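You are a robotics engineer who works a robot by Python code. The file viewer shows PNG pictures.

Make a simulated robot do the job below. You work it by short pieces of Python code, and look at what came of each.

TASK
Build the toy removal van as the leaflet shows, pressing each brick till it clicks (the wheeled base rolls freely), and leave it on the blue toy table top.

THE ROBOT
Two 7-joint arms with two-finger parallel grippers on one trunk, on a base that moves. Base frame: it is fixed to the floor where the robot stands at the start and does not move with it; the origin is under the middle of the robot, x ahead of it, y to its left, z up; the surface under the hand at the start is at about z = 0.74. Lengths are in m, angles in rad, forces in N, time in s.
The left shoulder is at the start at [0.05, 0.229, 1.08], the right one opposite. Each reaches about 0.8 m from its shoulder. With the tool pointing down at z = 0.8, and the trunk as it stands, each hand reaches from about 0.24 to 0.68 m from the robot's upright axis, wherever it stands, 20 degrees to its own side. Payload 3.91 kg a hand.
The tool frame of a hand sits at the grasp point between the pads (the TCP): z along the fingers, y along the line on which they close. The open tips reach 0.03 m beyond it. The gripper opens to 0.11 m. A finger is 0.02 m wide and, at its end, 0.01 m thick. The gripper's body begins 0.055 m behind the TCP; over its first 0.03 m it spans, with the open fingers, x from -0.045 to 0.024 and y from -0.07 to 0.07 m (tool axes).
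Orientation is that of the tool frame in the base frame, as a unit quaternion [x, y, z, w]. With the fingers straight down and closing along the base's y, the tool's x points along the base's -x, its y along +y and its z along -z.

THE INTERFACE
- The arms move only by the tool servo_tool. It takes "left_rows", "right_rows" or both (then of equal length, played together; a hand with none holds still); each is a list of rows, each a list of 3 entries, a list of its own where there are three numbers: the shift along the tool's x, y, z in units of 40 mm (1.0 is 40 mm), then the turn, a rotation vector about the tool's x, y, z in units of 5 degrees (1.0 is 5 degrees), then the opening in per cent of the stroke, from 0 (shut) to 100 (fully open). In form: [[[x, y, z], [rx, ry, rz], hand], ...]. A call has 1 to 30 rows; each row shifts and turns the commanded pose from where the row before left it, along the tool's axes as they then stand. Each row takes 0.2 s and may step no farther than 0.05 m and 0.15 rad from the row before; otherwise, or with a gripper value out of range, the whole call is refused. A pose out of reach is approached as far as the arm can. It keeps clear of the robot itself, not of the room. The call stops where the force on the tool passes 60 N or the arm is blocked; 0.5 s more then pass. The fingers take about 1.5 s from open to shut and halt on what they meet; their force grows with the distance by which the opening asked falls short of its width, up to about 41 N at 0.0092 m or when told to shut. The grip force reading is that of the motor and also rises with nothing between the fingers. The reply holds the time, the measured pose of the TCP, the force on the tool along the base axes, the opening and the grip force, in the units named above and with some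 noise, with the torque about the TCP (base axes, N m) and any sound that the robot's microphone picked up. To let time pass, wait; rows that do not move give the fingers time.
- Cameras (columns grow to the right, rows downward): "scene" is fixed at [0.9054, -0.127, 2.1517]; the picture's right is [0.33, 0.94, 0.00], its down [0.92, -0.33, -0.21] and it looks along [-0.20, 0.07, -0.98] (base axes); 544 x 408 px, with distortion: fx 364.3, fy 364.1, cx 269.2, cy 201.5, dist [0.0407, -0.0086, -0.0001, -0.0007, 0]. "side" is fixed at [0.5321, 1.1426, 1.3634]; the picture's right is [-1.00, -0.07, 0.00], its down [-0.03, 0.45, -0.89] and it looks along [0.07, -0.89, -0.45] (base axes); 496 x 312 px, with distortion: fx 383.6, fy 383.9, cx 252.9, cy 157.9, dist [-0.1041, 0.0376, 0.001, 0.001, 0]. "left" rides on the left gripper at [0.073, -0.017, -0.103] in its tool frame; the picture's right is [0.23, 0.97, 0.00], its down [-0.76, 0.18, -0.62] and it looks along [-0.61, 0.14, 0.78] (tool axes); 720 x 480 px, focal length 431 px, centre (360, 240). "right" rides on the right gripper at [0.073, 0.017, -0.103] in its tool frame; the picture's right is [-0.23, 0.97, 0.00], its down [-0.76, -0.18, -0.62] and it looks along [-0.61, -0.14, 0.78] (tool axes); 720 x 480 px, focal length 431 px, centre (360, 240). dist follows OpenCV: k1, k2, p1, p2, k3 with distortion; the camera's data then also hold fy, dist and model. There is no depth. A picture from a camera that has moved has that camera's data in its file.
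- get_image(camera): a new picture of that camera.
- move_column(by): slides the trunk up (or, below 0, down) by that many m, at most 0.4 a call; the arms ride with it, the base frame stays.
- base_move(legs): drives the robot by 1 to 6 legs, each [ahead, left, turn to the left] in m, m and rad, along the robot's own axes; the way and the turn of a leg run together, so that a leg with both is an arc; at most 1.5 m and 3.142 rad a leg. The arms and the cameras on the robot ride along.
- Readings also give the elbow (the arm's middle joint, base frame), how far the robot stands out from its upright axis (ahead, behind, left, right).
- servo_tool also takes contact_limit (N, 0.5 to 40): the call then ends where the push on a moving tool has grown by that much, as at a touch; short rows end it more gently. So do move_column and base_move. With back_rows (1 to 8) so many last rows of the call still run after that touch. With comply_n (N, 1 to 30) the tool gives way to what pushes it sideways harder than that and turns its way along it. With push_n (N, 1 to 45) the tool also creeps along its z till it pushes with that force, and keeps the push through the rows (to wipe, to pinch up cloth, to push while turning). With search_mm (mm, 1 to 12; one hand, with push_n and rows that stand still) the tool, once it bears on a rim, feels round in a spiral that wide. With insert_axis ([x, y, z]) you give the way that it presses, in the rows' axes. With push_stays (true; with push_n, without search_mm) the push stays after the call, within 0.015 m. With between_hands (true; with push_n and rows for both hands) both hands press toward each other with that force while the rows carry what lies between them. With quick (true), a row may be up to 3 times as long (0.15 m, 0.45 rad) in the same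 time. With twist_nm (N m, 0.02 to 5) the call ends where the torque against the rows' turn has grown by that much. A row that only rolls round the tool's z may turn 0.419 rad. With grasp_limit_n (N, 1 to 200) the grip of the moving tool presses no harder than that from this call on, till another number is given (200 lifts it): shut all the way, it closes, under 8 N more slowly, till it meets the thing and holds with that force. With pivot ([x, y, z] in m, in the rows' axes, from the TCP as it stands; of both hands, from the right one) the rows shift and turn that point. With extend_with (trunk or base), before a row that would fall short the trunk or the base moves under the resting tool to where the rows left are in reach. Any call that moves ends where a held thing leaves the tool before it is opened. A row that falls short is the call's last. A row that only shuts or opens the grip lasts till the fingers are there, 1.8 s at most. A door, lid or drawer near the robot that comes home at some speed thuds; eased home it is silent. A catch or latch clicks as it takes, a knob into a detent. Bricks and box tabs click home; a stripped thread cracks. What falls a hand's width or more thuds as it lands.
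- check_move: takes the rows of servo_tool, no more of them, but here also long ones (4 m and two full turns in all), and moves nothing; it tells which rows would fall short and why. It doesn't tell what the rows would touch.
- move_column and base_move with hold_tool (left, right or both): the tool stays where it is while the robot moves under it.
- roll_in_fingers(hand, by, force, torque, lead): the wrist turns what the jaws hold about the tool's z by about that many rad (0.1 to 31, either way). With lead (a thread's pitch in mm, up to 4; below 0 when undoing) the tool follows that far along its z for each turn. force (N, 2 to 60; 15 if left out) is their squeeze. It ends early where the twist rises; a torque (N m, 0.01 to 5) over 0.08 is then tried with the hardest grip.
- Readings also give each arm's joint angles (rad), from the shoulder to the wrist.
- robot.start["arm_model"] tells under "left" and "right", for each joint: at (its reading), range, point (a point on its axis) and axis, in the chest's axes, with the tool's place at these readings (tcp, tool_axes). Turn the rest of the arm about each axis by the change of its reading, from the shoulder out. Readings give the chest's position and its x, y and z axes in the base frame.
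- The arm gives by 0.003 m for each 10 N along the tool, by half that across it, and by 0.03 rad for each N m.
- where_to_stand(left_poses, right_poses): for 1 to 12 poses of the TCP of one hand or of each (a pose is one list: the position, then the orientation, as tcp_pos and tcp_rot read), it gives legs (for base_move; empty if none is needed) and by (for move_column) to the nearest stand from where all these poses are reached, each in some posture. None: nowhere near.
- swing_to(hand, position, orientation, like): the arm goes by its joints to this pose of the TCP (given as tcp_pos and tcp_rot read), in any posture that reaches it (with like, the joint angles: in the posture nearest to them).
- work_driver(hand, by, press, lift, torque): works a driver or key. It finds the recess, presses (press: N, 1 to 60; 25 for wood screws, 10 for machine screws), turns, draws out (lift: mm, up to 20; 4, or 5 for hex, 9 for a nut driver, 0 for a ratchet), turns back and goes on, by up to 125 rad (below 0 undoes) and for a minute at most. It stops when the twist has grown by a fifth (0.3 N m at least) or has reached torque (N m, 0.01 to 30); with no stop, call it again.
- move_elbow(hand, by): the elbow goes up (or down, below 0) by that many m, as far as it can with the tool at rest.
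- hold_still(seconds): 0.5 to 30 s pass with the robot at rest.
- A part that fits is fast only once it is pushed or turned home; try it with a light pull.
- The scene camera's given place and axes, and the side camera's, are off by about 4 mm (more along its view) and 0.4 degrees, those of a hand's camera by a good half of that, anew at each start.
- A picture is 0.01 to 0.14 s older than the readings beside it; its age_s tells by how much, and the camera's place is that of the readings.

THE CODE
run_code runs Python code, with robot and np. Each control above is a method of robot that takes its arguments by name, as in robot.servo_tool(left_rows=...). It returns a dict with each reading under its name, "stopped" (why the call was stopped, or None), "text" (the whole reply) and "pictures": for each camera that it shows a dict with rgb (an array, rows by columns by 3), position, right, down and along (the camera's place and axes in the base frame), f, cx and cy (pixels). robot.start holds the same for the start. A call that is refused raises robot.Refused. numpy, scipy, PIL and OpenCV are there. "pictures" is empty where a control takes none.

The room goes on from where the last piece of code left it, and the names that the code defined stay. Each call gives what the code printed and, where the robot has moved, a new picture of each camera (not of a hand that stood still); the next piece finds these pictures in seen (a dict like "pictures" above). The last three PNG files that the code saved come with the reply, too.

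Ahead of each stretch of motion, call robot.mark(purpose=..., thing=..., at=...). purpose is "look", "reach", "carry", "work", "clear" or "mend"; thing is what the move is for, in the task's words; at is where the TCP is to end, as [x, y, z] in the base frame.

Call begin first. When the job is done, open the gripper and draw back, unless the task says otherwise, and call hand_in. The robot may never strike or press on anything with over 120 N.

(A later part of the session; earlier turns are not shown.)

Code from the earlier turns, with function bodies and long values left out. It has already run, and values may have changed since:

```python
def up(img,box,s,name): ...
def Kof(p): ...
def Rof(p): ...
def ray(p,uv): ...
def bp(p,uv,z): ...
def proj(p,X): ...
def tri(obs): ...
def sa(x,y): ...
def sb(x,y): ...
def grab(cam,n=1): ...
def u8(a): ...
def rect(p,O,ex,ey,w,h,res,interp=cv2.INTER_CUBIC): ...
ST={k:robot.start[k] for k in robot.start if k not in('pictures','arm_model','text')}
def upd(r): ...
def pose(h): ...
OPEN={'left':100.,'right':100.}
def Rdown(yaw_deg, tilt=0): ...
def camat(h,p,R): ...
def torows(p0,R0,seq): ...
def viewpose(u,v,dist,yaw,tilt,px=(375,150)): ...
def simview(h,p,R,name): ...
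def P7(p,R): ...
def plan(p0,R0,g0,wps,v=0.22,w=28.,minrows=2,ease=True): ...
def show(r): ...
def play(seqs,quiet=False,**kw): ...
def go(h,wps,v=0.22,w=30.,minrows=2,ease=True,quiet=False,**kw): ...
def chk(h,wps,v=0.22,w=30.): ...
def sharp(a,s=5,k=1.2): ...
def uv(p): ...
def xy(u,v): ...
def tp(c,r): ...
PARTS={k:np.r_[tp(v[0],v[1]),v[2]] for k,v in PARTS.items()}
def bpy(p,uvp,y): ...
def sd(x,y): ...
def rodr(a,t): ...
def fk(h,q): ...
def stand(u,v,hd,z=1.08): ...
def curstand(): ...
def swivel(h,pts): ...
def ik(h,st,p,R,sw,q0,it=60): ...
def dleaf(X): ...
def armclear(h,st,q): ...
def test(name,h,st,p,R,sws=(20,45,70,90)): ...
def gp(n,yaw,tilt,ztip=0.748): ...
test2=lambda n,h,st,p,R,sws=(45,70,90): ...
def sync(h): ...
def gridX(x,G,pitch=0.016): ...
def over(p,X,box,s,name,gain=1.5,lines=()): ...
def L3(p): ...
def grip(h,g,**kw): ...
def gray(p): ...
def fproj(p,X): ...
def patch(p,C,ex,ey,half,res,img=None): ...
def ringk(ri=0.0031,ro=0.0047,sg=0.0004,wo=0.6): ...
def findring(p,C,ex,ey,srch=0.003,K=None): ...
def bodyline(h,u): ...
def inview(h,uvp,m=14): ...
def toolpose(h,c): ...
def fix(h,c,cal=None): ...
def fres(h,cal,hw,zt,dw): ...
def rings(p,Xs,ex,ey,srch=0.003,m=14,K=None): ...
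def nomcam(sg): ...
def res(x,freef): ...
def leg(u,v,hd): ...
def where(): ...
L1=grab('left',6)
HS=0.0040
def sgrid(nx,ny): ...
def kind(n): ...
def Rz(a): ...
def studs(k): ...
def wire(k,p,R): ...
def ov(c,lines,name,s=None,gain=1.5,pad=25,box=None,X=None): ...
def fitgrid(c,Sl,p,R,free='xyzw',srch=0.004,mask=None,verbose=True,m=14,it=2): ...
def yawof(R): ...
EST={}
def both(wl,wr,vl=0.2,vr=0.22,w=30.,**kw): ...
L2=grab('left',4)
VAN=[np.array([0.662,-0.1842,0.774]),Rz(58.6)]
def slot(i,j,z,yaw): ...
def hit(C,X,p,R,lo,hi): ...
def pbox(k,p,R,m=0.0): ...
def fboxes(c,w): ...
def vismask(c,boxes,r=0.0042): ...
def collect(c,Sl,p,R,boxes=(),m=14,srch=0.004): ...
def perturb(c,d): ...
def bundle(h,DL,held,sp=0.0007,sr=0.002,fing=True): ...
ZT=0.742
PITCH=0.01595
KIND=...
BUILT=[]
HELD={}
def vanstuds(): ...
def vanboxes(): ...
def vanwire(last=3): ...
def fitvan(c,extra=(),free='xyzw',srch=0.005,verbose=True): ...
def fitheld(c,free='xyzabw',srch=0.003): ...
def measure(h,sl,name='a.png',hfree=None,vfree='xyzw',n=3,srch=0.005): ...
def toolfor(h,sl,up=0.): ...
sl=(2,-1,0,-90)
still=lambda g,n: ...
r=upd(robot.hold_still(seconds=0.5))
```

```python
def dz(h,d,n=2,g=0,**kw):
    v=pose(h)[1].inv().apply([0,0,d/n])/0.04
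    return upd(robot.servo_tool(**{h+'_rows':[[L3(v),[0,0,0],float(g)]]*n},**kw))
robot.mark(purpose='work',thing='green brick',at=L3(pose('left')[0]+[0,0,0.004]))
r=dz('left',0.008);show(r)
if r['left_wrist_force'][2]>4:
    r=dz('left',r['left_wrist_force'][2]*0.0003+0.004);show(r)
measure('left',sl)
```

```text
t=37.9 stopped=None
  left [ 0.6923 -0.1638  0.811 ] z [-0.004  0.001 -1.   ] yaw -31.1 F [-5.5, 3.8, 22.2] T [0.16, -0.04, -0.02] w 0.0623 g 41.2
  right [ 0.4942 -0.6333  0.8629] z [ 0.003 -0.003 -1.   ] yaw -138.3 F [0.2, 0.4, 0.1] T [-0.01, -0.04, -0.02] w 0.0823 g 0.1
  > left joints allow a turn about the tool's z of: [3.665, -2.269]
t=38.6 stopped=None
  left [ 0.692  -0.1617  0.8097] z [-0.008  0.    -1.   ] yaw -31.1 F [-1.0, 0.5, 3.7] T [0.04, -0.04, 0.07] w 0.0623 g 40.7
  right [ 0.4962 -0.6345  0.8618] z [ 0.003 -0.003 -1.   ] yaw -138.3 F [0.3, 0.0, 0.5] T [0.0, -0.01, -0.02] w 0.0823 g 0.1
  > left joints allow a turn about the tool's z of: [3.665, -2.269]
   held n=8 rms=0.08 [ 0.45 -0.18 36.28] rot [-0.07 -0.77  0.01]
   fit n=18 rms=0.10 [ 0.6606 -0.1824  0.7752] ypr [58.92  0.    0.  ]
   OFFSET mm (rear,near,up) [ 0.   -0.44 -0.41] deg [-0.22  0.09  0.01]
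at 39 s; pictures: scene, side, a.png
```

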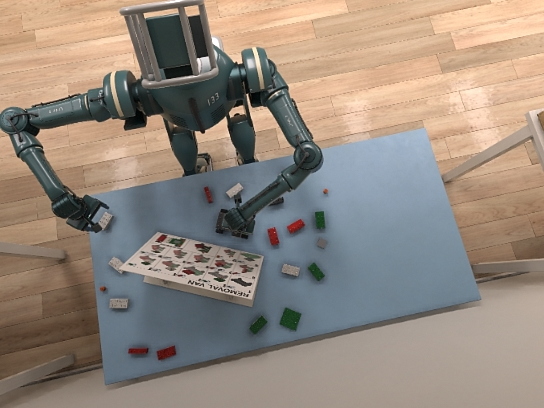

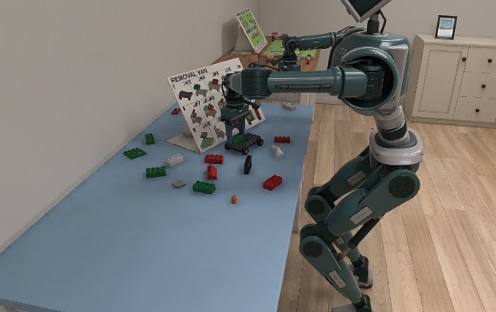

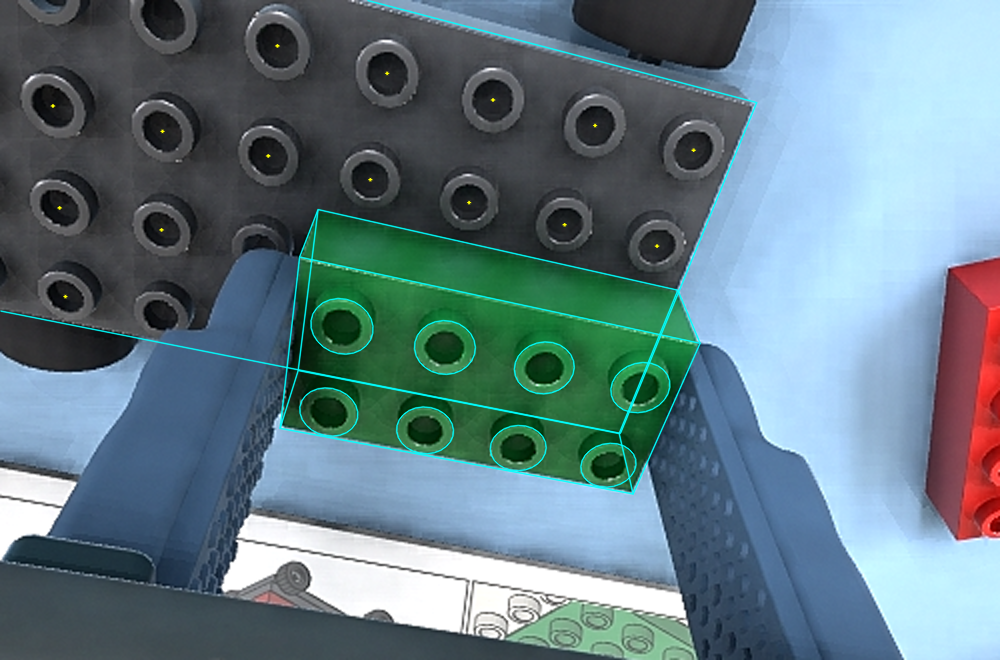

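```python
r=dz('left',0.006);show(r)
measure('left',sl)
fitgrid(measure.c,studs('24'),*EST['r2'])
```

```text
t=39.2 stopped=None
  left [ 0.6916 -0.1626  0.8159] z [-0.016  0.    -1.   ] yaw -31.1 F [0.0, -0.4, -1.2] T [0.05, -0.01, -0.02] w 0.0623 g 41.0
  right [ 0.4964 -0.6345  0.862 ] z [ 0.003 -0.003 -1.   ] yaw -138.3 F [0.6, 0.1, 0.8] T [0.01, 0.02, -0.02] w 0.0823 g 0.0
  > left joints allow a turn about the tool's z of: [3.665, -2.269]
   held n=8 rms=0.07 [ 0.47 -0.2  36.27] rot [-0.04 -0.74  0.03]
   fit n=18 rms=0.15 [ 0.6593 -0.1819  0.7809] ypr [58.94  0.    0.  ]
   OFFSET mm (rear,near,up) [-0.03 -0.47 -0.81] deg [ 0.03  0.47 -0.07]
   fit n=8 rms=0.04 [ 0.7565 -0.0552  0.7429] ypr [85.76  0.    0.  ]
at 39 s; pictures: scene, left, side, a.png
```

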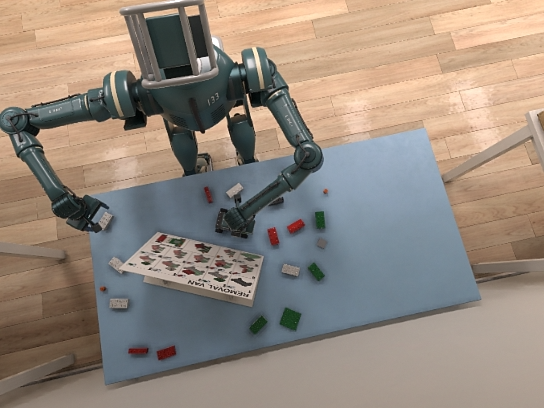

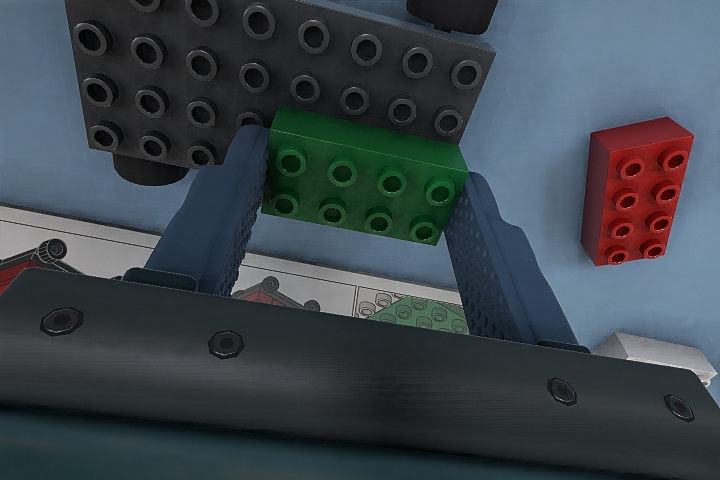

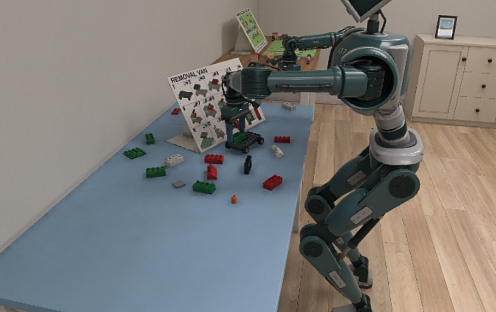

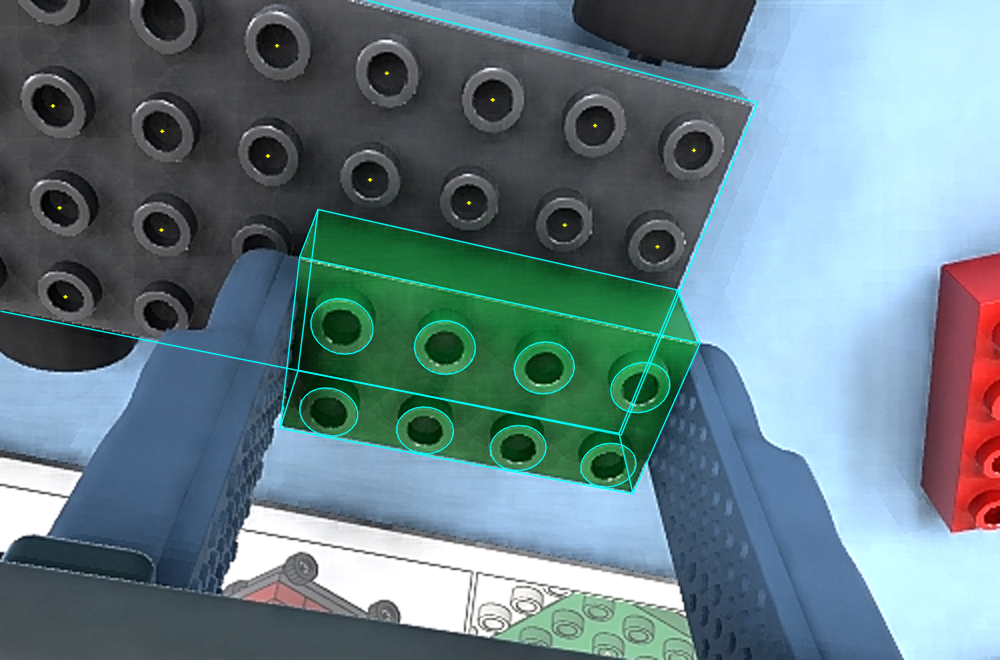

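```python
_grab=grab
def grab(cam,n=1):
    rs=[robot.get_image(camera=cam) for i in range(n)]
    for q in rs:
        if q['text']!='taken': print('   image reply:',q['text'])
    ps=[q['pictures'][cam] for q in rs]
    p=dict(ps[-1]); p['rgb']=np.mean([q['rgb'].astype(np.float32) for q in ps],0)
    return p
def sync(h):
    p,R=toolpose(h,grab(h));ST[h+'_tcp_pos']=p;ST[h+'_tcp_rot']=R.as_quat();return p,R
def brief(r,h):
    ex=[l for l in r['text'].split('\n') if not l.startswith(('time','left_','right_','trunk','robot x','stands','chest','left joints','right joints'))]
    print(' t=%.1f'%r['time'],h,np.array(r[h+'_tcp_pos']),'F',r[h+'_wrist_force'],'w',r[h+'_width'],'elbow',r[h+'_elbow'],ex)
r=dz('left',-0.0055,n=3);brief(r,'left')
BUILT.append(('24',)+sl)
def hoverpose(n,yaw,z=0.845,back=0.012):
    c=EST[n][0][:2] if n in EST else PARTS[n][:2]+[-0.001,0.004]
    R=Rdown(yaw);return np.r_[c,z]+R.apply([back,0,0]),R
ph,Rh=hoverpose('g2',-103.6)
robot.mark(purpose='clear',thing='green brick',at=L3(pose('left')[0]+[0,0,0.05]))
r=grip('left',70);brief(r,'left')
p,R=sync('left')
robot.mark(purpose='reach',thing='second green brick',at=L3(np.r_[ph[:2],ZT+0.037]))
wl=[(p+[0,0,0.035],R,70),(p+[0.005,0.04,0.055],Rdown(-38),73),(ph,Rh,73)]
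r=go('left',wl,w=35,quiet=True);brief(r,'left')
def look(h,n,yaw=None,free=None,srch=0.006,name='a.png'):
    c=fix(h,grab(h,3));k=kind(n)
    p0,R0=EST[n] if n in EST else (np.r_[PARTS[n][:2]+[-0.001,0.004],ZT],Rz(PARTS[n][2]))
    if yaw is not None and abs((yawof(R0)-yaw+180)%360-180)>90 and k!='slope': R0=R0*Rz(180)
    free=free or ('xy' if k=='round' else 'xyzw')
    p,R,rms,m=fitgrid(c,studs(k),p0,R0,free,srch,mask=vismask(c,fboxes(c,ST[h+'_width'])+vanboxes()),m=8)
    if name: ov(c,wire(k,p,R),name,gain=1.8,pad=50,s=4)
    EST[n]=(p,R);ST[h+'_tcp_pos'],ST[h+'_tcp_rot']=c['tool'][0],c['tool'][1].as_quat();look.c=c
    return p,R,rms,m
look('left','g2',-103.6)
```

```text
t=40.1 left [ 0.6935 -0.1637  0.8101] F [0.8, 0.6, 0.3] w 0.0623 elbow [0.6006, 0.1107, 1.0762] []
 t=40.7 left [ 0.6925 -0.1637  0.8105] F [0.9, 0.2, -0.9] w 0.0769 elbow [0.6005, 0.1101, 1.0772] []
 t=43.7 left [0.761  0.1485 0.8457] F [-0.6, -0.5, -0.2] w 0.08 elbow [0.5024, 0.2951, 1.0833] []
   fit n=8 rms=0.03 [0.7578 0.1394 0.7425] ypr [-105.6    0.     0. ]
at 44 s; pictures: scene, left, side, a.png
```

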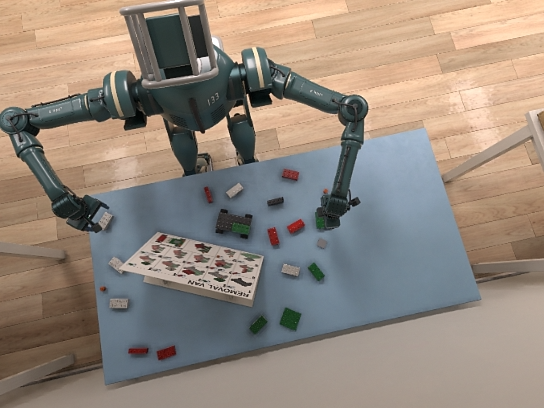

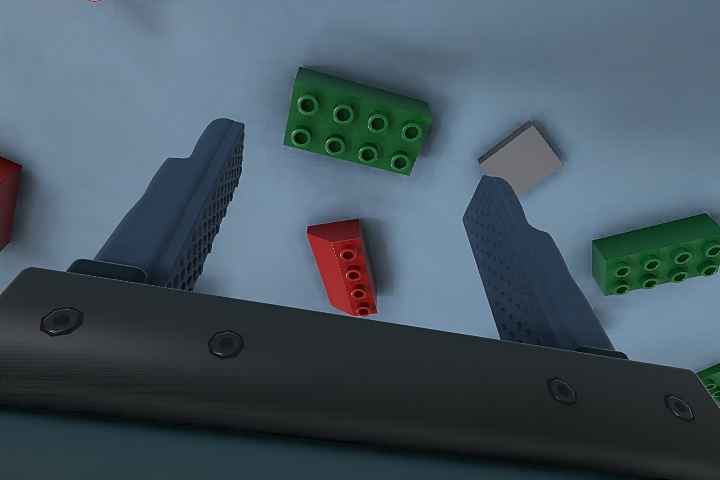

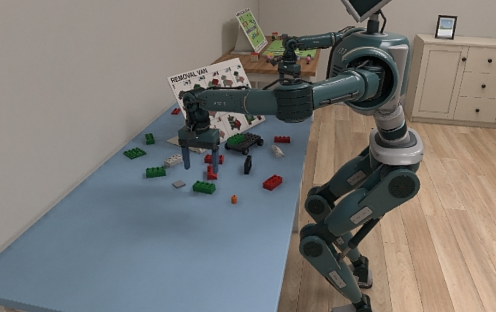

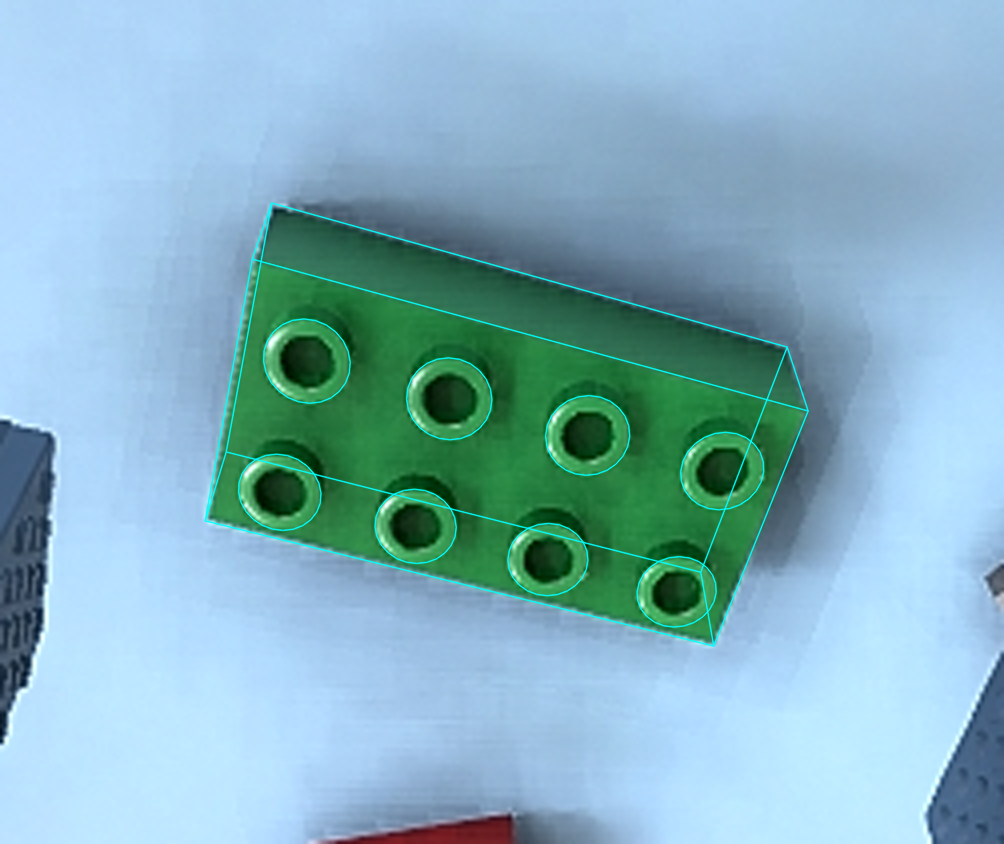

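```python
c=look.c
for n in('rslope','g3'):
    p,R,_,_=fitgrid(c,studs(kind(n)),np.r_[PARTS[n][:2]+[0,0.006],ZT],Rz(PARTS[n][2]),'xyw',0.006,m=4);EST[n]=(p,R)
TILEPIC=c
def pick(h,n,thing,yaw=None,zt=0.0365,dx=0.,v=0.1,via=(),g=None,limit=200,zrel=True):
    p,R=EST[n];k=kind(n);yw=yawof(R)
    if yaw is not None and abs((yw-yaw+180)%360-180)>90: yw+=180
    Rt=Rdown(yw);z0=(p[2]+ZT)/2 if zrel else ZT
    tg=np.r_[p[:2],z0+zt]+Rt.apply([dx,0,0]);g=OPEN[h] if g is None else g
    robot.mark(purpose='reach',thing=thing,at=L3(tg))
    r=go(h,list(via)+[(tg+[0,0,0.03],Rt,g),(tg,Rt,g)],v=v,w=35,quiet=True);brief(r,h)
    if r['stopped']: raise RuntimeError('stopped')
    HELD[h]=(k,np.array([-dx,0,zt]),Rt.inv()*(R if k=='slope' else Rz(yw)))
    r=grip(h,0,grasp_limit_n=limit);print('   width',r[h+'_width'],r[h+'_grip_force'],r['stopped'])
    c=fix(h,grab(h,3));pt,Rt=c['tool'];ST[h+'_tcp_pos'],ST[h+'_tcp_rot']=pt,Rt.as_quat()
    HELD[h]=(k,HELD[h][1],Rt.inv()*Rz(yawof(Rt*HELD[h][2])))
    if k!='tile': fitheld(c,'xy' if k=='round' else 'xyzw',0.005)
    pick.c=c;return c
pick('left','g2','second green brick')
sl=(2,1,0,-90)
def vv(x,y,z=0): return VAN[1].apply([x,y,z])
p,R=pose('left');th,Rh=toolfor('left',sl,0.028);th=th+vv(0,0.0025)
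robot.mark(purpose='carry',thing='second green brick',at=L3(toolfor('left',sl)[0]))
r=go('left',[(p+[0,0,0.04],R,0),(p+[-0.005,-0.04,0.07],Rdown(-95),0),(th+[0.005,0.03,0.012],Rh,0),(th,Rh,0)],v=0.2,w=35,quiet=True);brief(r,'left')
measure('left',sl,hfree='xyzw')
```

```text
fit n=3 rms=0.02 [0.7494 0.0418 0.742 ] ypr [10.54  0.    0.  ]
   fit n=8 rms=0.07 [0.9373 0.054  0.742 ] ypr [-71.02   0.     0.  ]
 t=45.1 left [0.7586 0.1387 0.7791] F [-0.2, 0.0, -0.3] w 0.08 elbow [0.5121, 0.2855, 1.0642] []
   width 0.0622 41.0 None
   held n=8 rms=0.12 [ 0.44 -0.23 36.17] rot [-0.25 -0.03 -0.11]
 t=49.5 left [ 0.6607 -0.1431  0.8447] F [0.2, 0.3, 0.9] w 0.0622 elbow [0.5909, 0.1457, 1.0946] []
   held n=8 rms=0.07 [ 0.14 -0.11 38.64] rot [-0.25 -0.03 -0.02]
   fit n=8 rms=0.04 [ 0.6613 -0.1814  0.7747] ypr [58.9  0.   0. ]
   OFFSET mm (rear,near,up) [ 1.5   4.64 31.38] deg [-0.26  0.01 -0.14]
at 49 s; pictures: scene, left, side, a.png
```

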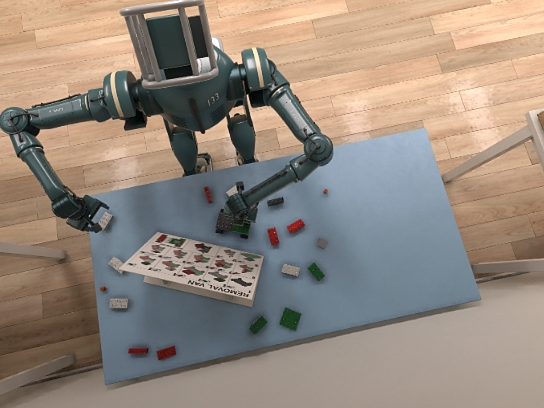

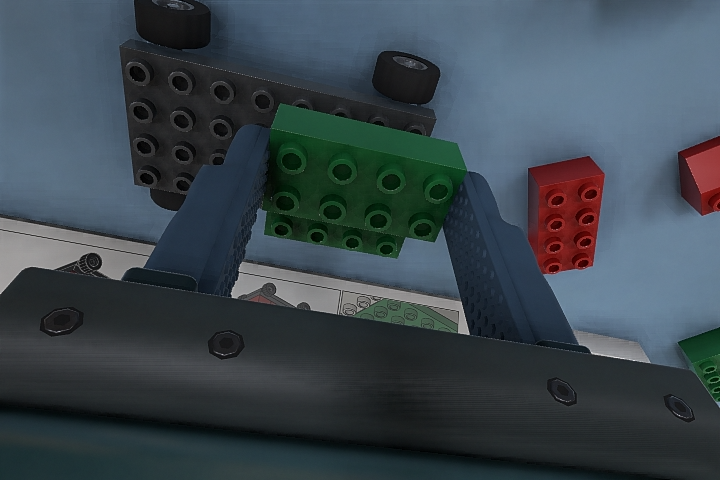

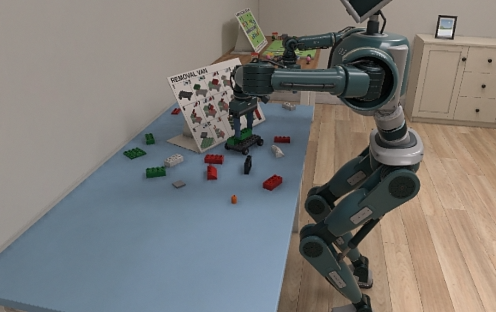

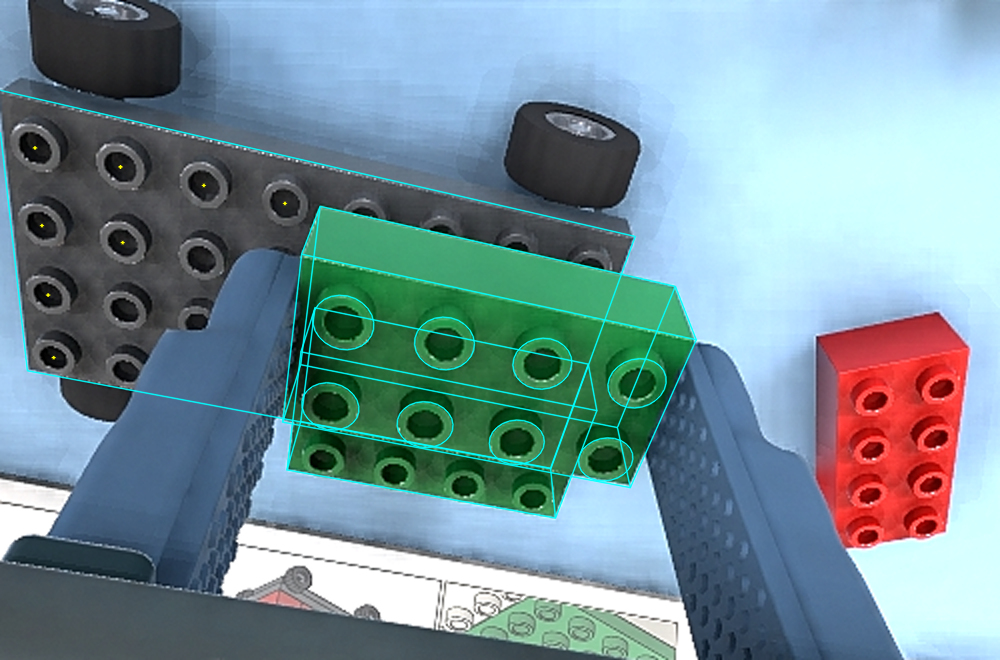

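```python
a=np.vstack([u8(pick.c['rgb'][90:260,230:510]*2),u8(measure.c['rgb'][90:260,230:510]*2)]);up(a,(0,0,280,340),3,'b.png')
for c in(pick.c,measure.c):
    sv=HELD['left'];fitheld(c,'xyzabw');HELD['left']=sv
def pboxes(k,p,R):
    nx,ny,H,g=KIND[k];a=nx*PITCH/2;b=ny*PITCH/2
    out=[(p,R,[-a,-b,0],[a,b,H])] if k!='slope' else [(p,R,[0,-b,0],[a,b,H]),(p,R,[-a/2,-b,0],[0,b,H*0.8]),(p,R,[-a,-b,0],[0,b,H*0.4])]
    if len(g): out.append((p,R,[g[:,0].min()*PITCH-0.004,g[:,1].min()*PITCH-0.004,H],[g[:,0].max()*PITCH+0.004,g[:,1].max()*PITCH+0.004,H+HS]))
    return out
def fboxes(c,w):
    pt,Rt=c['tool'];out=[]
    for sg in(1,-1):
        for z0,z1,th in((0.005,0.0305,0.012),(-0.06,0.010,0.018)):
            ys=sorted([sg*(w/2+0.001),sg*(w/2+th)]);out.append((pt,Rt,[-0.010,ys[0],z0],[0.010,ys[1],z1]))
    return out
def measure(h,sl,name='a.png',hfree=None,vfree='xyzw',n=3,srch=0.005):
    c=fix(h,grab(h,n));k=HELD[h][0];pt,Rt=c['tool']
    hfree={'round':'xy','tile':''}.get(k,'xyzw') if hfree is None else hfree
    hp,hR=fitheld(c,hfree) if hfree else (pt+Rt.apply(HELD[h][1]),Rt*HELD[h][2])
    fitvan(c,pboxes(k,hp,hR)+fboxes(c,ST[h+'_width']),vfree,srch)
    sp,sR=slot(*sl)
    e=VAN[1].inv().apply(hp-sp)*1e3;er=VAN[1].inv().apply((hR*sR.inv()).as_rotvec(degrees=True))
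    print('   OFFSET mm (rear,near,up)',e.round(2),'deg',er.round(2))
    i,u=fitgrid.last
    if name: ov(c,wire(k,hp,hR)+vanwire(2),name,box=(100,0,640,330),s=2,gain=2,X=VAN[1].apply(vanstuds()[i])+VAN[0])
    ST[h+'_tcp_pos'],ST[h+'_tcp_rot']=pt,Rt.as_quat()
    measure.c=c
    return e,er
_=measure('left',sl)
```

```text
held n=8 rms=0.07 [ 0.22 -0.31 36.18] rot [-0.02 -0.55 -0.  ]
   held n=8 rms=0.06 [ 0.23 -0.23 38.56] rot [0.03 0.06 0.11]
   held n=8 rms=0.07 [ 0.14 -0.11 38.65] rot [-0.25 -0.03 -0.02]
   fit n=14 rms=0.07 [ 0.6613 -0.1814  0.7748] ypr [58.83  0.    0.  ]
   OFFSET mm (rear,near,up) [ 1.46  4.69 31.28] deg [-0.26  0.01 -0.07]
at 49 s; pictures: b.png, a.png
```

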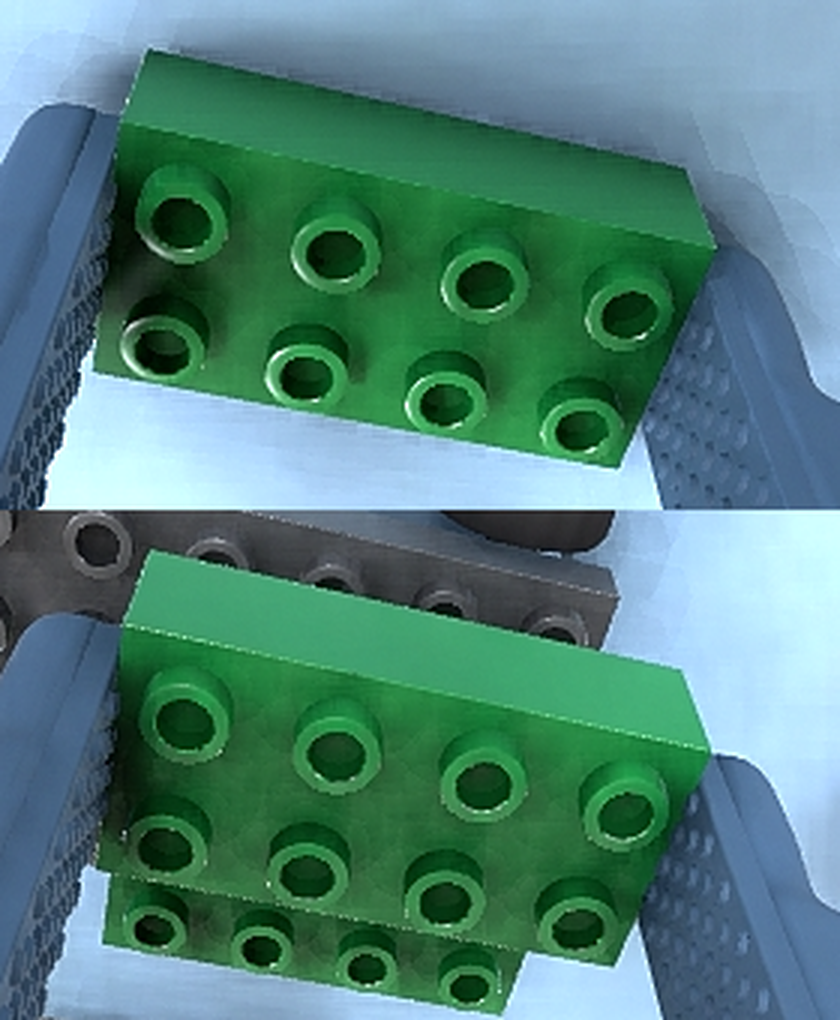

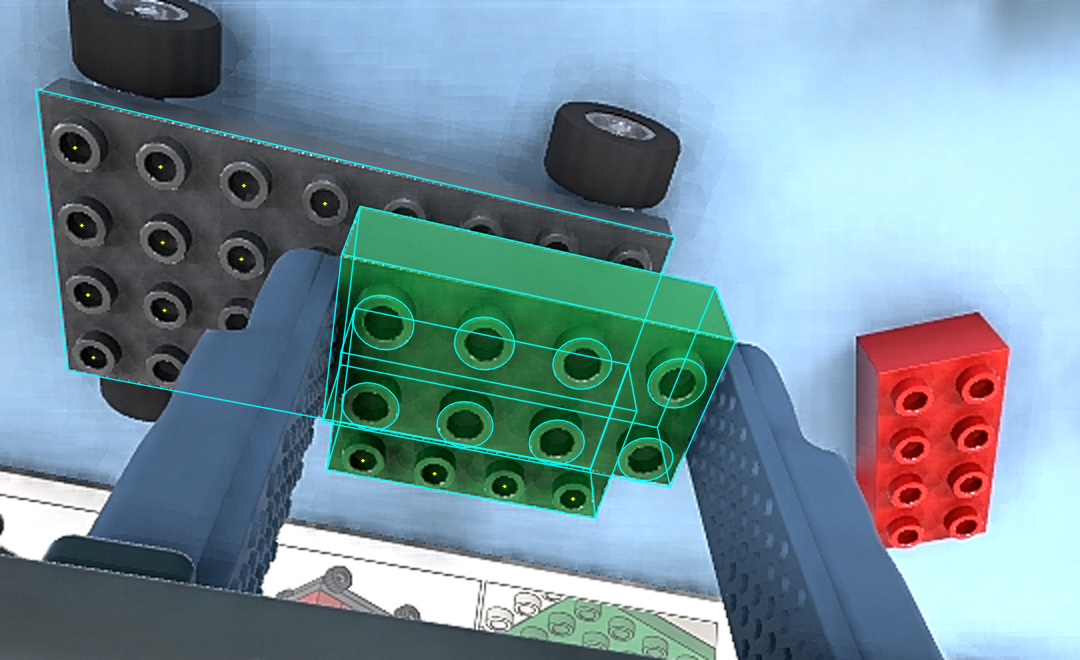

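```python
BIAS={'left':np.array([-0.0002,0,0]),'right':np.array([0.,0,0])}   # in the tool's frame, as measured when seated
def stage(h,sl,up,off=(0,0),v=0.06,name=None,lim=None,**kw):
    tp_,tR=toolfor(h,sl,up);tp_=tp_+vv(off[0],off[1])+tR.apply(BIAS[h])*[1,1,0]
    r=go(h,[(tp_,tR,0)],v=v,quiet=True,**({'contact_limit':lim} if lim else {}));brief(r,h)
    e,er=measure(h,sl,name,**kw)
    e=e-VAN[1].inv().apply(tR.apply(BIAS[h]))*[1e3,1e3,0]
    return e,er,r
def press(h,sl,thing,F=30,n=8,name='a.png',axis=None,**kw):
    robot.mark(purpose='work',thing=thing,at=L3(toolfor(h,sl)[0]))
    extra={} if axis is None else {'insert_axis':L3(axis)}
    r=upd(robot.servo_tool(**{h+'_rows':still(0,n)},push_n=F,**extra));brief(r,h);print('   torque',r[h+'_torque'])
    e,er=measure(h,sl,name,**kw);return e,er,r
e,er,r=stage('left',sl,0.007,(0,0.0017))
e,er,r=stage('left',sl,0.0047,(0,0.0002),v=0.03)
if np.hypot(e[0],e[1])<0.8: e,er,r=press('left',sl,'second green brick')
```

```text
t=50.7 left [ 0.6629 -0.1475  0.8206] F [-0.3, -0.1, 0.8] w 0.0622 elbow [0.5953, 0.1371, 1.0803] []
   held n=8 rms=0.08 [ 0.16 -0.11 38.62] rot [-0.25 -0.03  0.  ]
   fit n=16 rms=0.06 [ 0.6608 -0.1828  0.7743] ypr [58.9  0.   0. ]
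   OFFSET mm (rear,near,up) [-0.97  1.    6.87] deg [-0.28  0.1  -0.2 ]
 t=51.4 left [ 0.666  -0.1468  0.8183] F [0.3, -0.9, 0.5] w 0.0622 elbow [0.5956, 0.1376, 1.0813] []
   held n=8 rms=0.08 [ 0.16 -0.11 38.61] rot [-0.25 -0.03 -0.  ]
   fit n=16 rms=0.05 [ 0.6616 -0.1832  0.7746] ypr [58.83  0.    0.  ]
   OFFSET mm (rear,near,up) [-0.27 -0.05  5.36] deg [ 0.21 -0.33  0.29]
 t=53.2 left [ 0.6649 -0.1477  0.8124] F [-5.9, 2.3, 29.5] w 0.0622 elbow [0.5955, 0.1349, 1.0755] ['heard: click']
   torque [-0.03, -0.07, -0.02]
   held n=8 rms=0.07 [ 0.14 -0.09 38.67] rot [-0.25 -0.03 -0.01]
   fit n=16 rms=0.10 [ 0.6598 -0.1832  0.7743] ypr [58.84  0.    0.  ]
   OFFSET mm (rear,near,up) [ 0.14 -0.41 -0.19] deg [-0.32 -0.37  0.23]
at 53 s; pictures: scene, left, side, a.png
```

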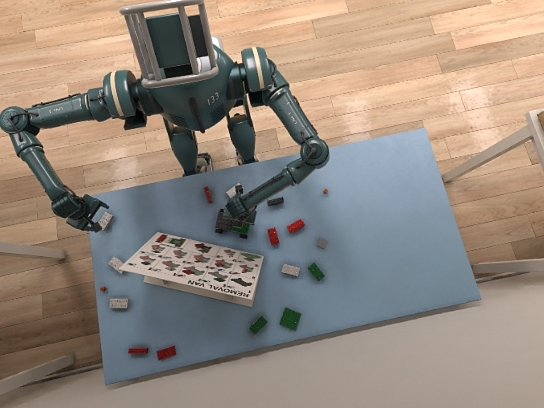

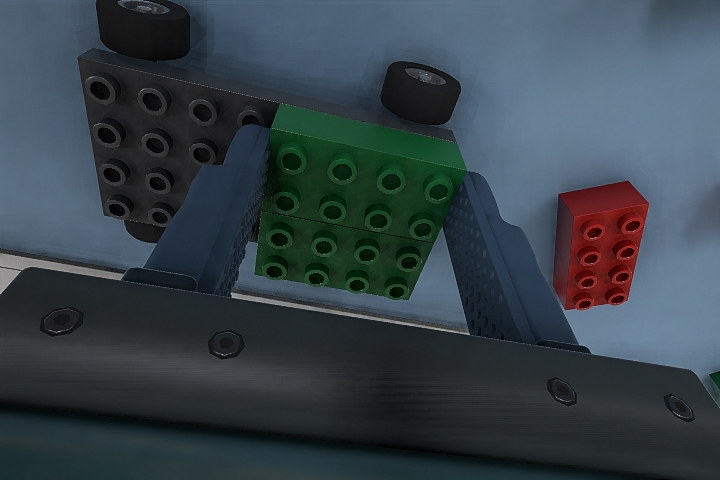

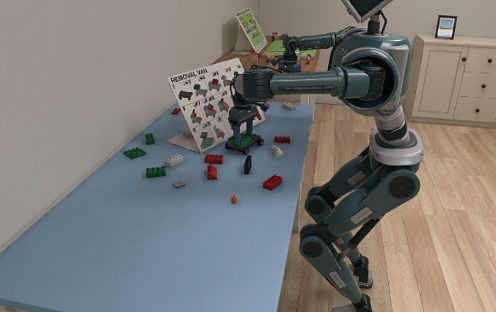

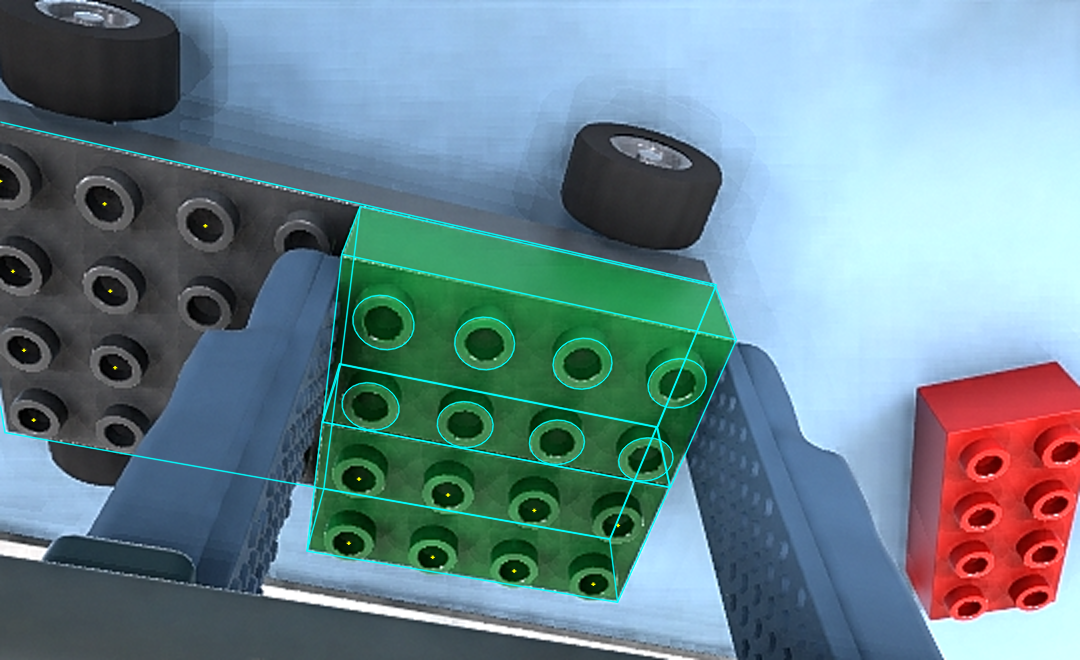

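```python
BIAS['left']=np.array([-0.0003,0,0])
def release(h,sl,thing,r,g=70,k=0.00052,axis=None):
    F=np.array(r[h+'_wrist_force']);p,R=pose(h)
    robot.mark(purpose='clear',thing=thing,at=L3(p+[0,0,0.04]))
    d=np.array([0,0,max(F[2],0)*k]) if axis is None else -R.apply(axis)*max(F[2],0)*k
    v=R.inv().apply(d/3)/0.04
    r=upd(robot.servo_tool(**{h+'_rows':[[L3(v),[0,0,0],0.]]*3}));brief(r,h)
    if r[h+'_wrist_force'][2]>4.5:
        r=dz(h,(r[h+'_wrist_force'][2]-1.5)*k,n=1);brief(r,h)
    r=grip(h,g);brief(r,h)
    BUILT.append((HELD[h][0],)+tuple(sl));HELD.pop(h)
    return sync(h)
p,R=release('left',sl,'second green brick',r)
pr2=EST['r2'][0]
pick('left','r2','red brick',yaw=-94,v=0.13,g=73,via=[(p+[0,0,0.03],R,70),(np.r_[0.6*p[:2]+0.4*pr2[:2],0.855],Rdown(-50),73),(np.r_[pr2[:2],0.84],Rdown(-94.3),73)])
sl=(-1,0,0,180)
p,R=pose('left');th,Rh=toolfor('left',sl,0.028);th=th+vv(-0.0025,0)
print(th,yawof(Rh*Rdown(0)))
robot.mark(purpose='carry',thing='red brick',at=L3(toolfor('left',sl)[0]))
r=go('left',[(p+[0,0,0.05],R,0),(p+[-0.02,-0.02,0.078],Rdown(-100),0),(th+[0.008,0.012,0.014],Rh,0),(th,Rh,0)],v=0.16,w=35,quiet=True);brief(r,'left')
_=measure('left',sl)
```

```text
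t=54.3 left [ 0.6641 -0.1461  0.814 ] F [0.0, -0.5, -1.8] w 0.0622 elbow [0.593, 0.1339, 1.0791] []
 t=55.1 left [ 0.664  -0.1461  0.8143] F [-0.3, -0.3, 0.0] w 0.0771 elbow [0.593, 0.1339, 1.0791] []
 t=58.4 left [ 0.7596 -0.0555  0.7793] F [-0.4, 0.2, -0.6] w 0.0803 elbow [0.5827, 0.1725, 1.0475] []
   width 0.062 41.1 None
   held n=8 rms=0.10 [ 1.55 -0.3  35.97] rot [ 0.04  0.18 -0.03]
[ 0.6498 -0.2003  0.8383] -121.19215817515094
 t=61.7 left [ 0.6524 -0.1997  0.8357] F [0.3, 0.1, -0.7] w 0.062 elbow [0.6055, 0.0943, 1.082] []
   held n=8 rms=0.10 [ 1.48 -0.29 35.92] rot [ 0.04  0.18 -0.13]
   fit n=8 rms=0.11 [ 0.6631 -0.1827  0.7734] ypr [58.88  0.    0.  ]
   OFFSET mm (rear,near,up) [-3.95  0.88 25.69] deg [0.1  0.01 0.01]
at 62 s; pictures: scene, left, side, a.png
```

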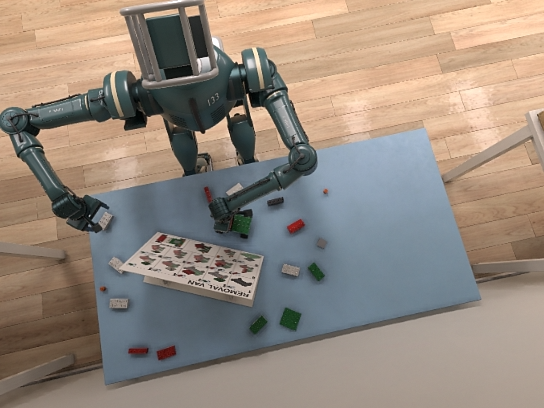

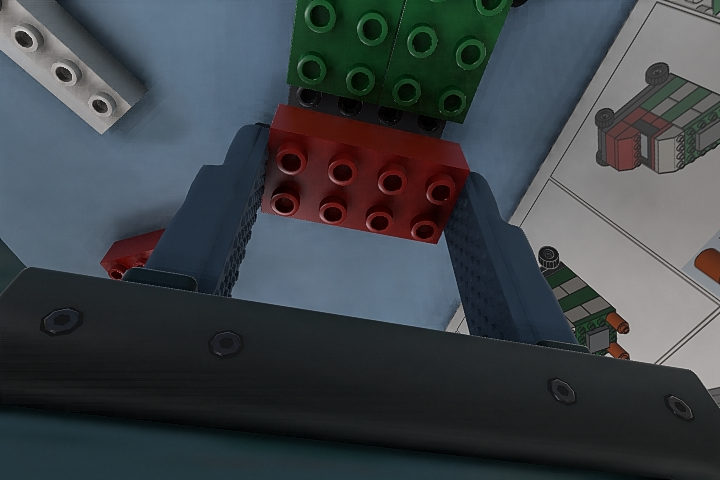

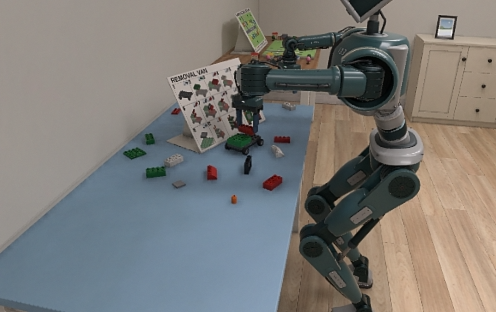

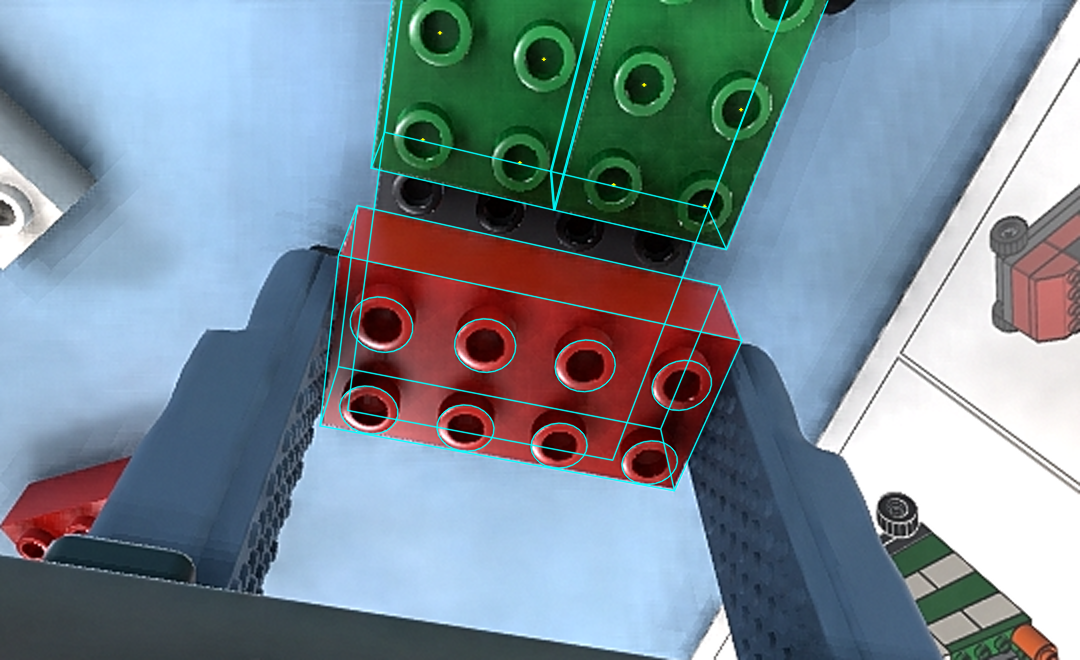

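```python
def seat(h,sl,thing,away=(0,0),F=30,tol=0.8,axis=None,**kw):
    a=np.array(away,float)
    e,er,r=stage(h,sl,0.007,a*0.0017,**kw)
    if r['stopped'] or abs(r[h+'_wrist_force'][2])>4: print('!! contact');return e,er,r
    e,er,r=stage(h,sl,0.0047,a*0.0002,v=0.03,**kw)
    if np.hypot(e[0],e[1])>=tol and e[2]>3.6:
        e,er,r=stage(h,sl,0.0044,a*0.0001,v=0.03,**kw)
    if np.hypot(e[0],e[1])<tol and abs(er[2])<0.9: return press(h,sl,thing,F,axis=axis,**kw)
    print('!! not aligned');return e,er,r
e,er,r=seat('left',sl,'red brick',(-1,0))
```

```text
t=62.7 left [ 0.6533 -0.1979  0.8177] F [-0.1, -1.2, -0.3] w 0.062 elbow [0.6011, 0.0913, 1.0707] []
   held n=8 rms=0.09 [ 1.49 -0.29 35.9 ] rot [ 0.04  0.18 -0.11]
   fit n=13 rms=0.16 [ 0.6625 -0.1812  0.7742] ypr [58.9  0.   0. ]
   OFFSET mm (rear,near,up) [-2.11  0.56  7.91] deg [ 0.04 -0.01  0.05]
 t=63.4 left [ 0.6555 -0.1956  0.8151] F [-0.5, 0.4, 0.2] w 0.062 elbow [0.6018, 0.0952, 1.0702] []
   held n=8 rms=0.10 [ 1.48 -0.29 35.9 ] rot [ 0.04  0.18 -0.13]
   fit n=14 rms=0.15 [ 0.6625 -0.1815  0.7736] ypr [58.85  0.    0.  ]
   OFFSET mm (rear,near,up) [ 0.41 -0.16  5.88] deg [ 0.02 -0.03  0.06]
 t=65.2 left [ 0.6547 -0.1973  0.8112] F [-3.9, 2.5, 29.9] w 0.062 elbow [0.6026, 0.092, 1.0657] ['heard: click']
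   torque [0.13, 0.24, -0.01]
   held n=8 rms=0.09 [ 1.51 -0.31 35.84] rot [ 0.04  0.18 -0.14]
   fit n=14 rms=0.14 [ 0.663  -0.1823  0.7753] ypr [58.83  0.    0.  ]
   OFFSET mm (rear,near,up) [0.03 0.03 0.1 ] deg [-0.1   0.03  0.07]
at 65 s; pictures: scene, left, side, a.png
```

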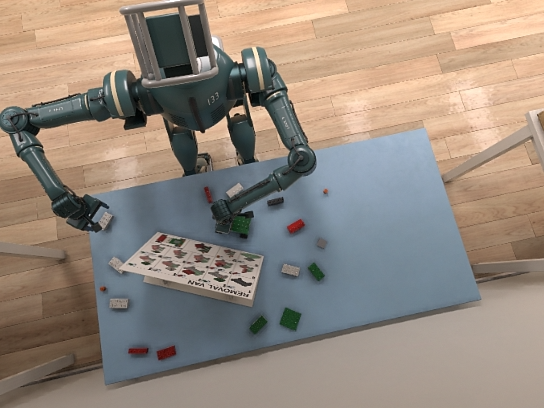

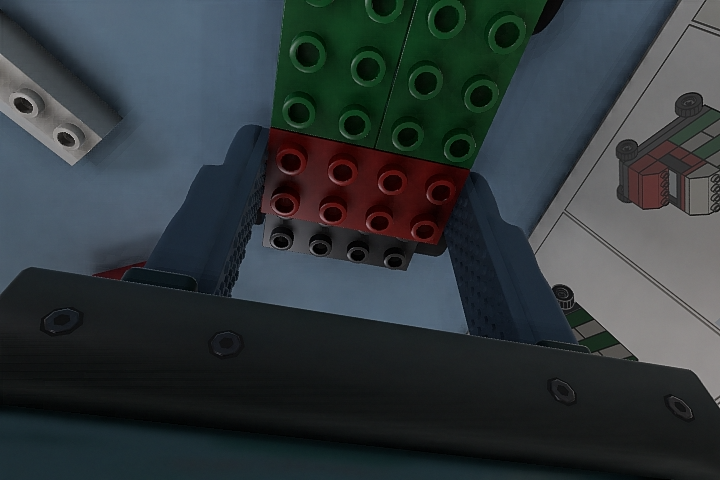

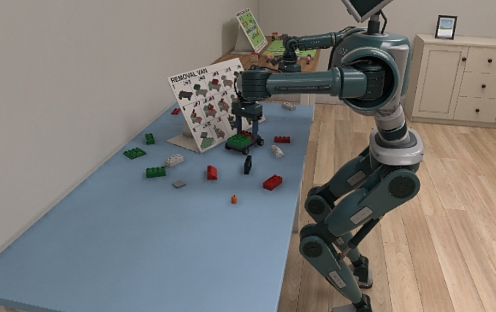

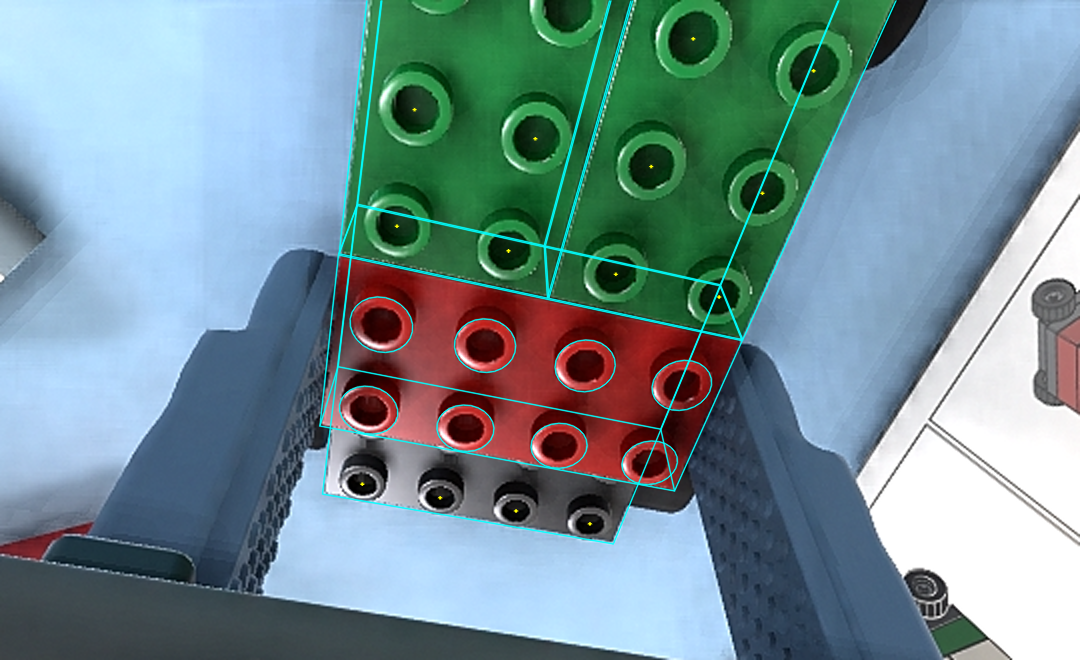

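```python
BIAS['left']=np.array([-0.00015,0,0])
c=fix('left',L2);p_,R_,_,_=fitgrid(c,studs('24'),*EST['r1'],m=16);EST['r1']=(p_,R_)
c=fix('left',L1)
for n in('window','or2'):
    p_,R_,_,_=fitgrid(c,studs(kind(n)),EST[n][0]*[1,1,0]+[0,0,ZT],EST[n][1],'xyw' if n=='window' else 'xy',m=6);EST[n]=(p_,R_)
p,R=release('left',sl,'red brick',r,k=0.00047)
pr=EST['r1'][0]
pick('left','r1','second red brick',yaw=-33,v=0.16,g=73,via=[(p+[0,0,0.035],R,70),(np.r_[0.8*p[:2]+0.2*pr[:2],0.86],Rdown(-105),73),(np.r_[pr[:2]+[0.005,-0.015],0.845],Rdown(-35),73)])
sl=(-3,0,0,180)
p,R=pose('left');th,Rh=toolfor('left',sl,0.028);th=th+vv(-0.0025,0)
robot.mark(purpose='carry',thing='second red brick',at=L3(toolfor('left',sl)[0]))
r=go('left',[(p+[0,0,0.04],R,0),(p+[0.005,-0.04,0.075],Rdown(-45),0),(th+[-0.012,0.02,0.014],Rh,0),(th,Rh,0)],v=0.2,w=35,quiet=True);brief(r,'left')
_=measure('left',sl)
```

```text
fit n=6 rms=0.05 [0.5465 0.091  0.7423] ypr [-32.77   0.     0.  ]
   fit n=4 rms=0.08 [ 0.6314 -0.0031  0.742 ] ypr [-4.76  0.    0.  ]
   fit n=1 rms=0.00 [0.6553 0.1991 0.742 ] ypr [0. 0. 0.]
 t=66.1 left [ 0.6566 -0.1949  0.8098] F [-0.7, 0.4, 1.9] w 0.062 elbow [0.6028, 0.0955, 1.0652] []
 t=66.6 left [ 0.6556 -0.194   0.8091] F [0.2, -0.4, 0.7] w 0.0773 elbow [0.5995, 0.0936, 1.0629] []
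 t=70.4 left [0.5464 0.0896 0.7787] F [-0.7, 1.1, -0.7] w 0.0804 elbow [0.422, 0.3467, 1.0612] []
   width 0.0622 41.2 None
   held n=8 rms=0.12 [ 2.19 -0.15 36.87] rot [-0.07  0.29  0.05]
 t=75.0 left [ 0.638  -0.2272  0.8383] F [-0.5, 1.2, -0.1] w 0.0622 elbow [0.6031, 0.0645, 1.0799] []
   held n=8 rms=0.09 [ 2.2  -0.26 39.07] rot [-0.07  0.29 -0.05]
   fit n=7 rms=0.15 [ 0.665  -0.1809  0.7742] ypr [58.81  0.    0.  ]
   OFFSET mm (rear,near,up) [-3.31 -1.45 24.16] deg [ 0.24 -0.44  0.4 ]
at 75 s; pictures: scene, left, side, a.png
```

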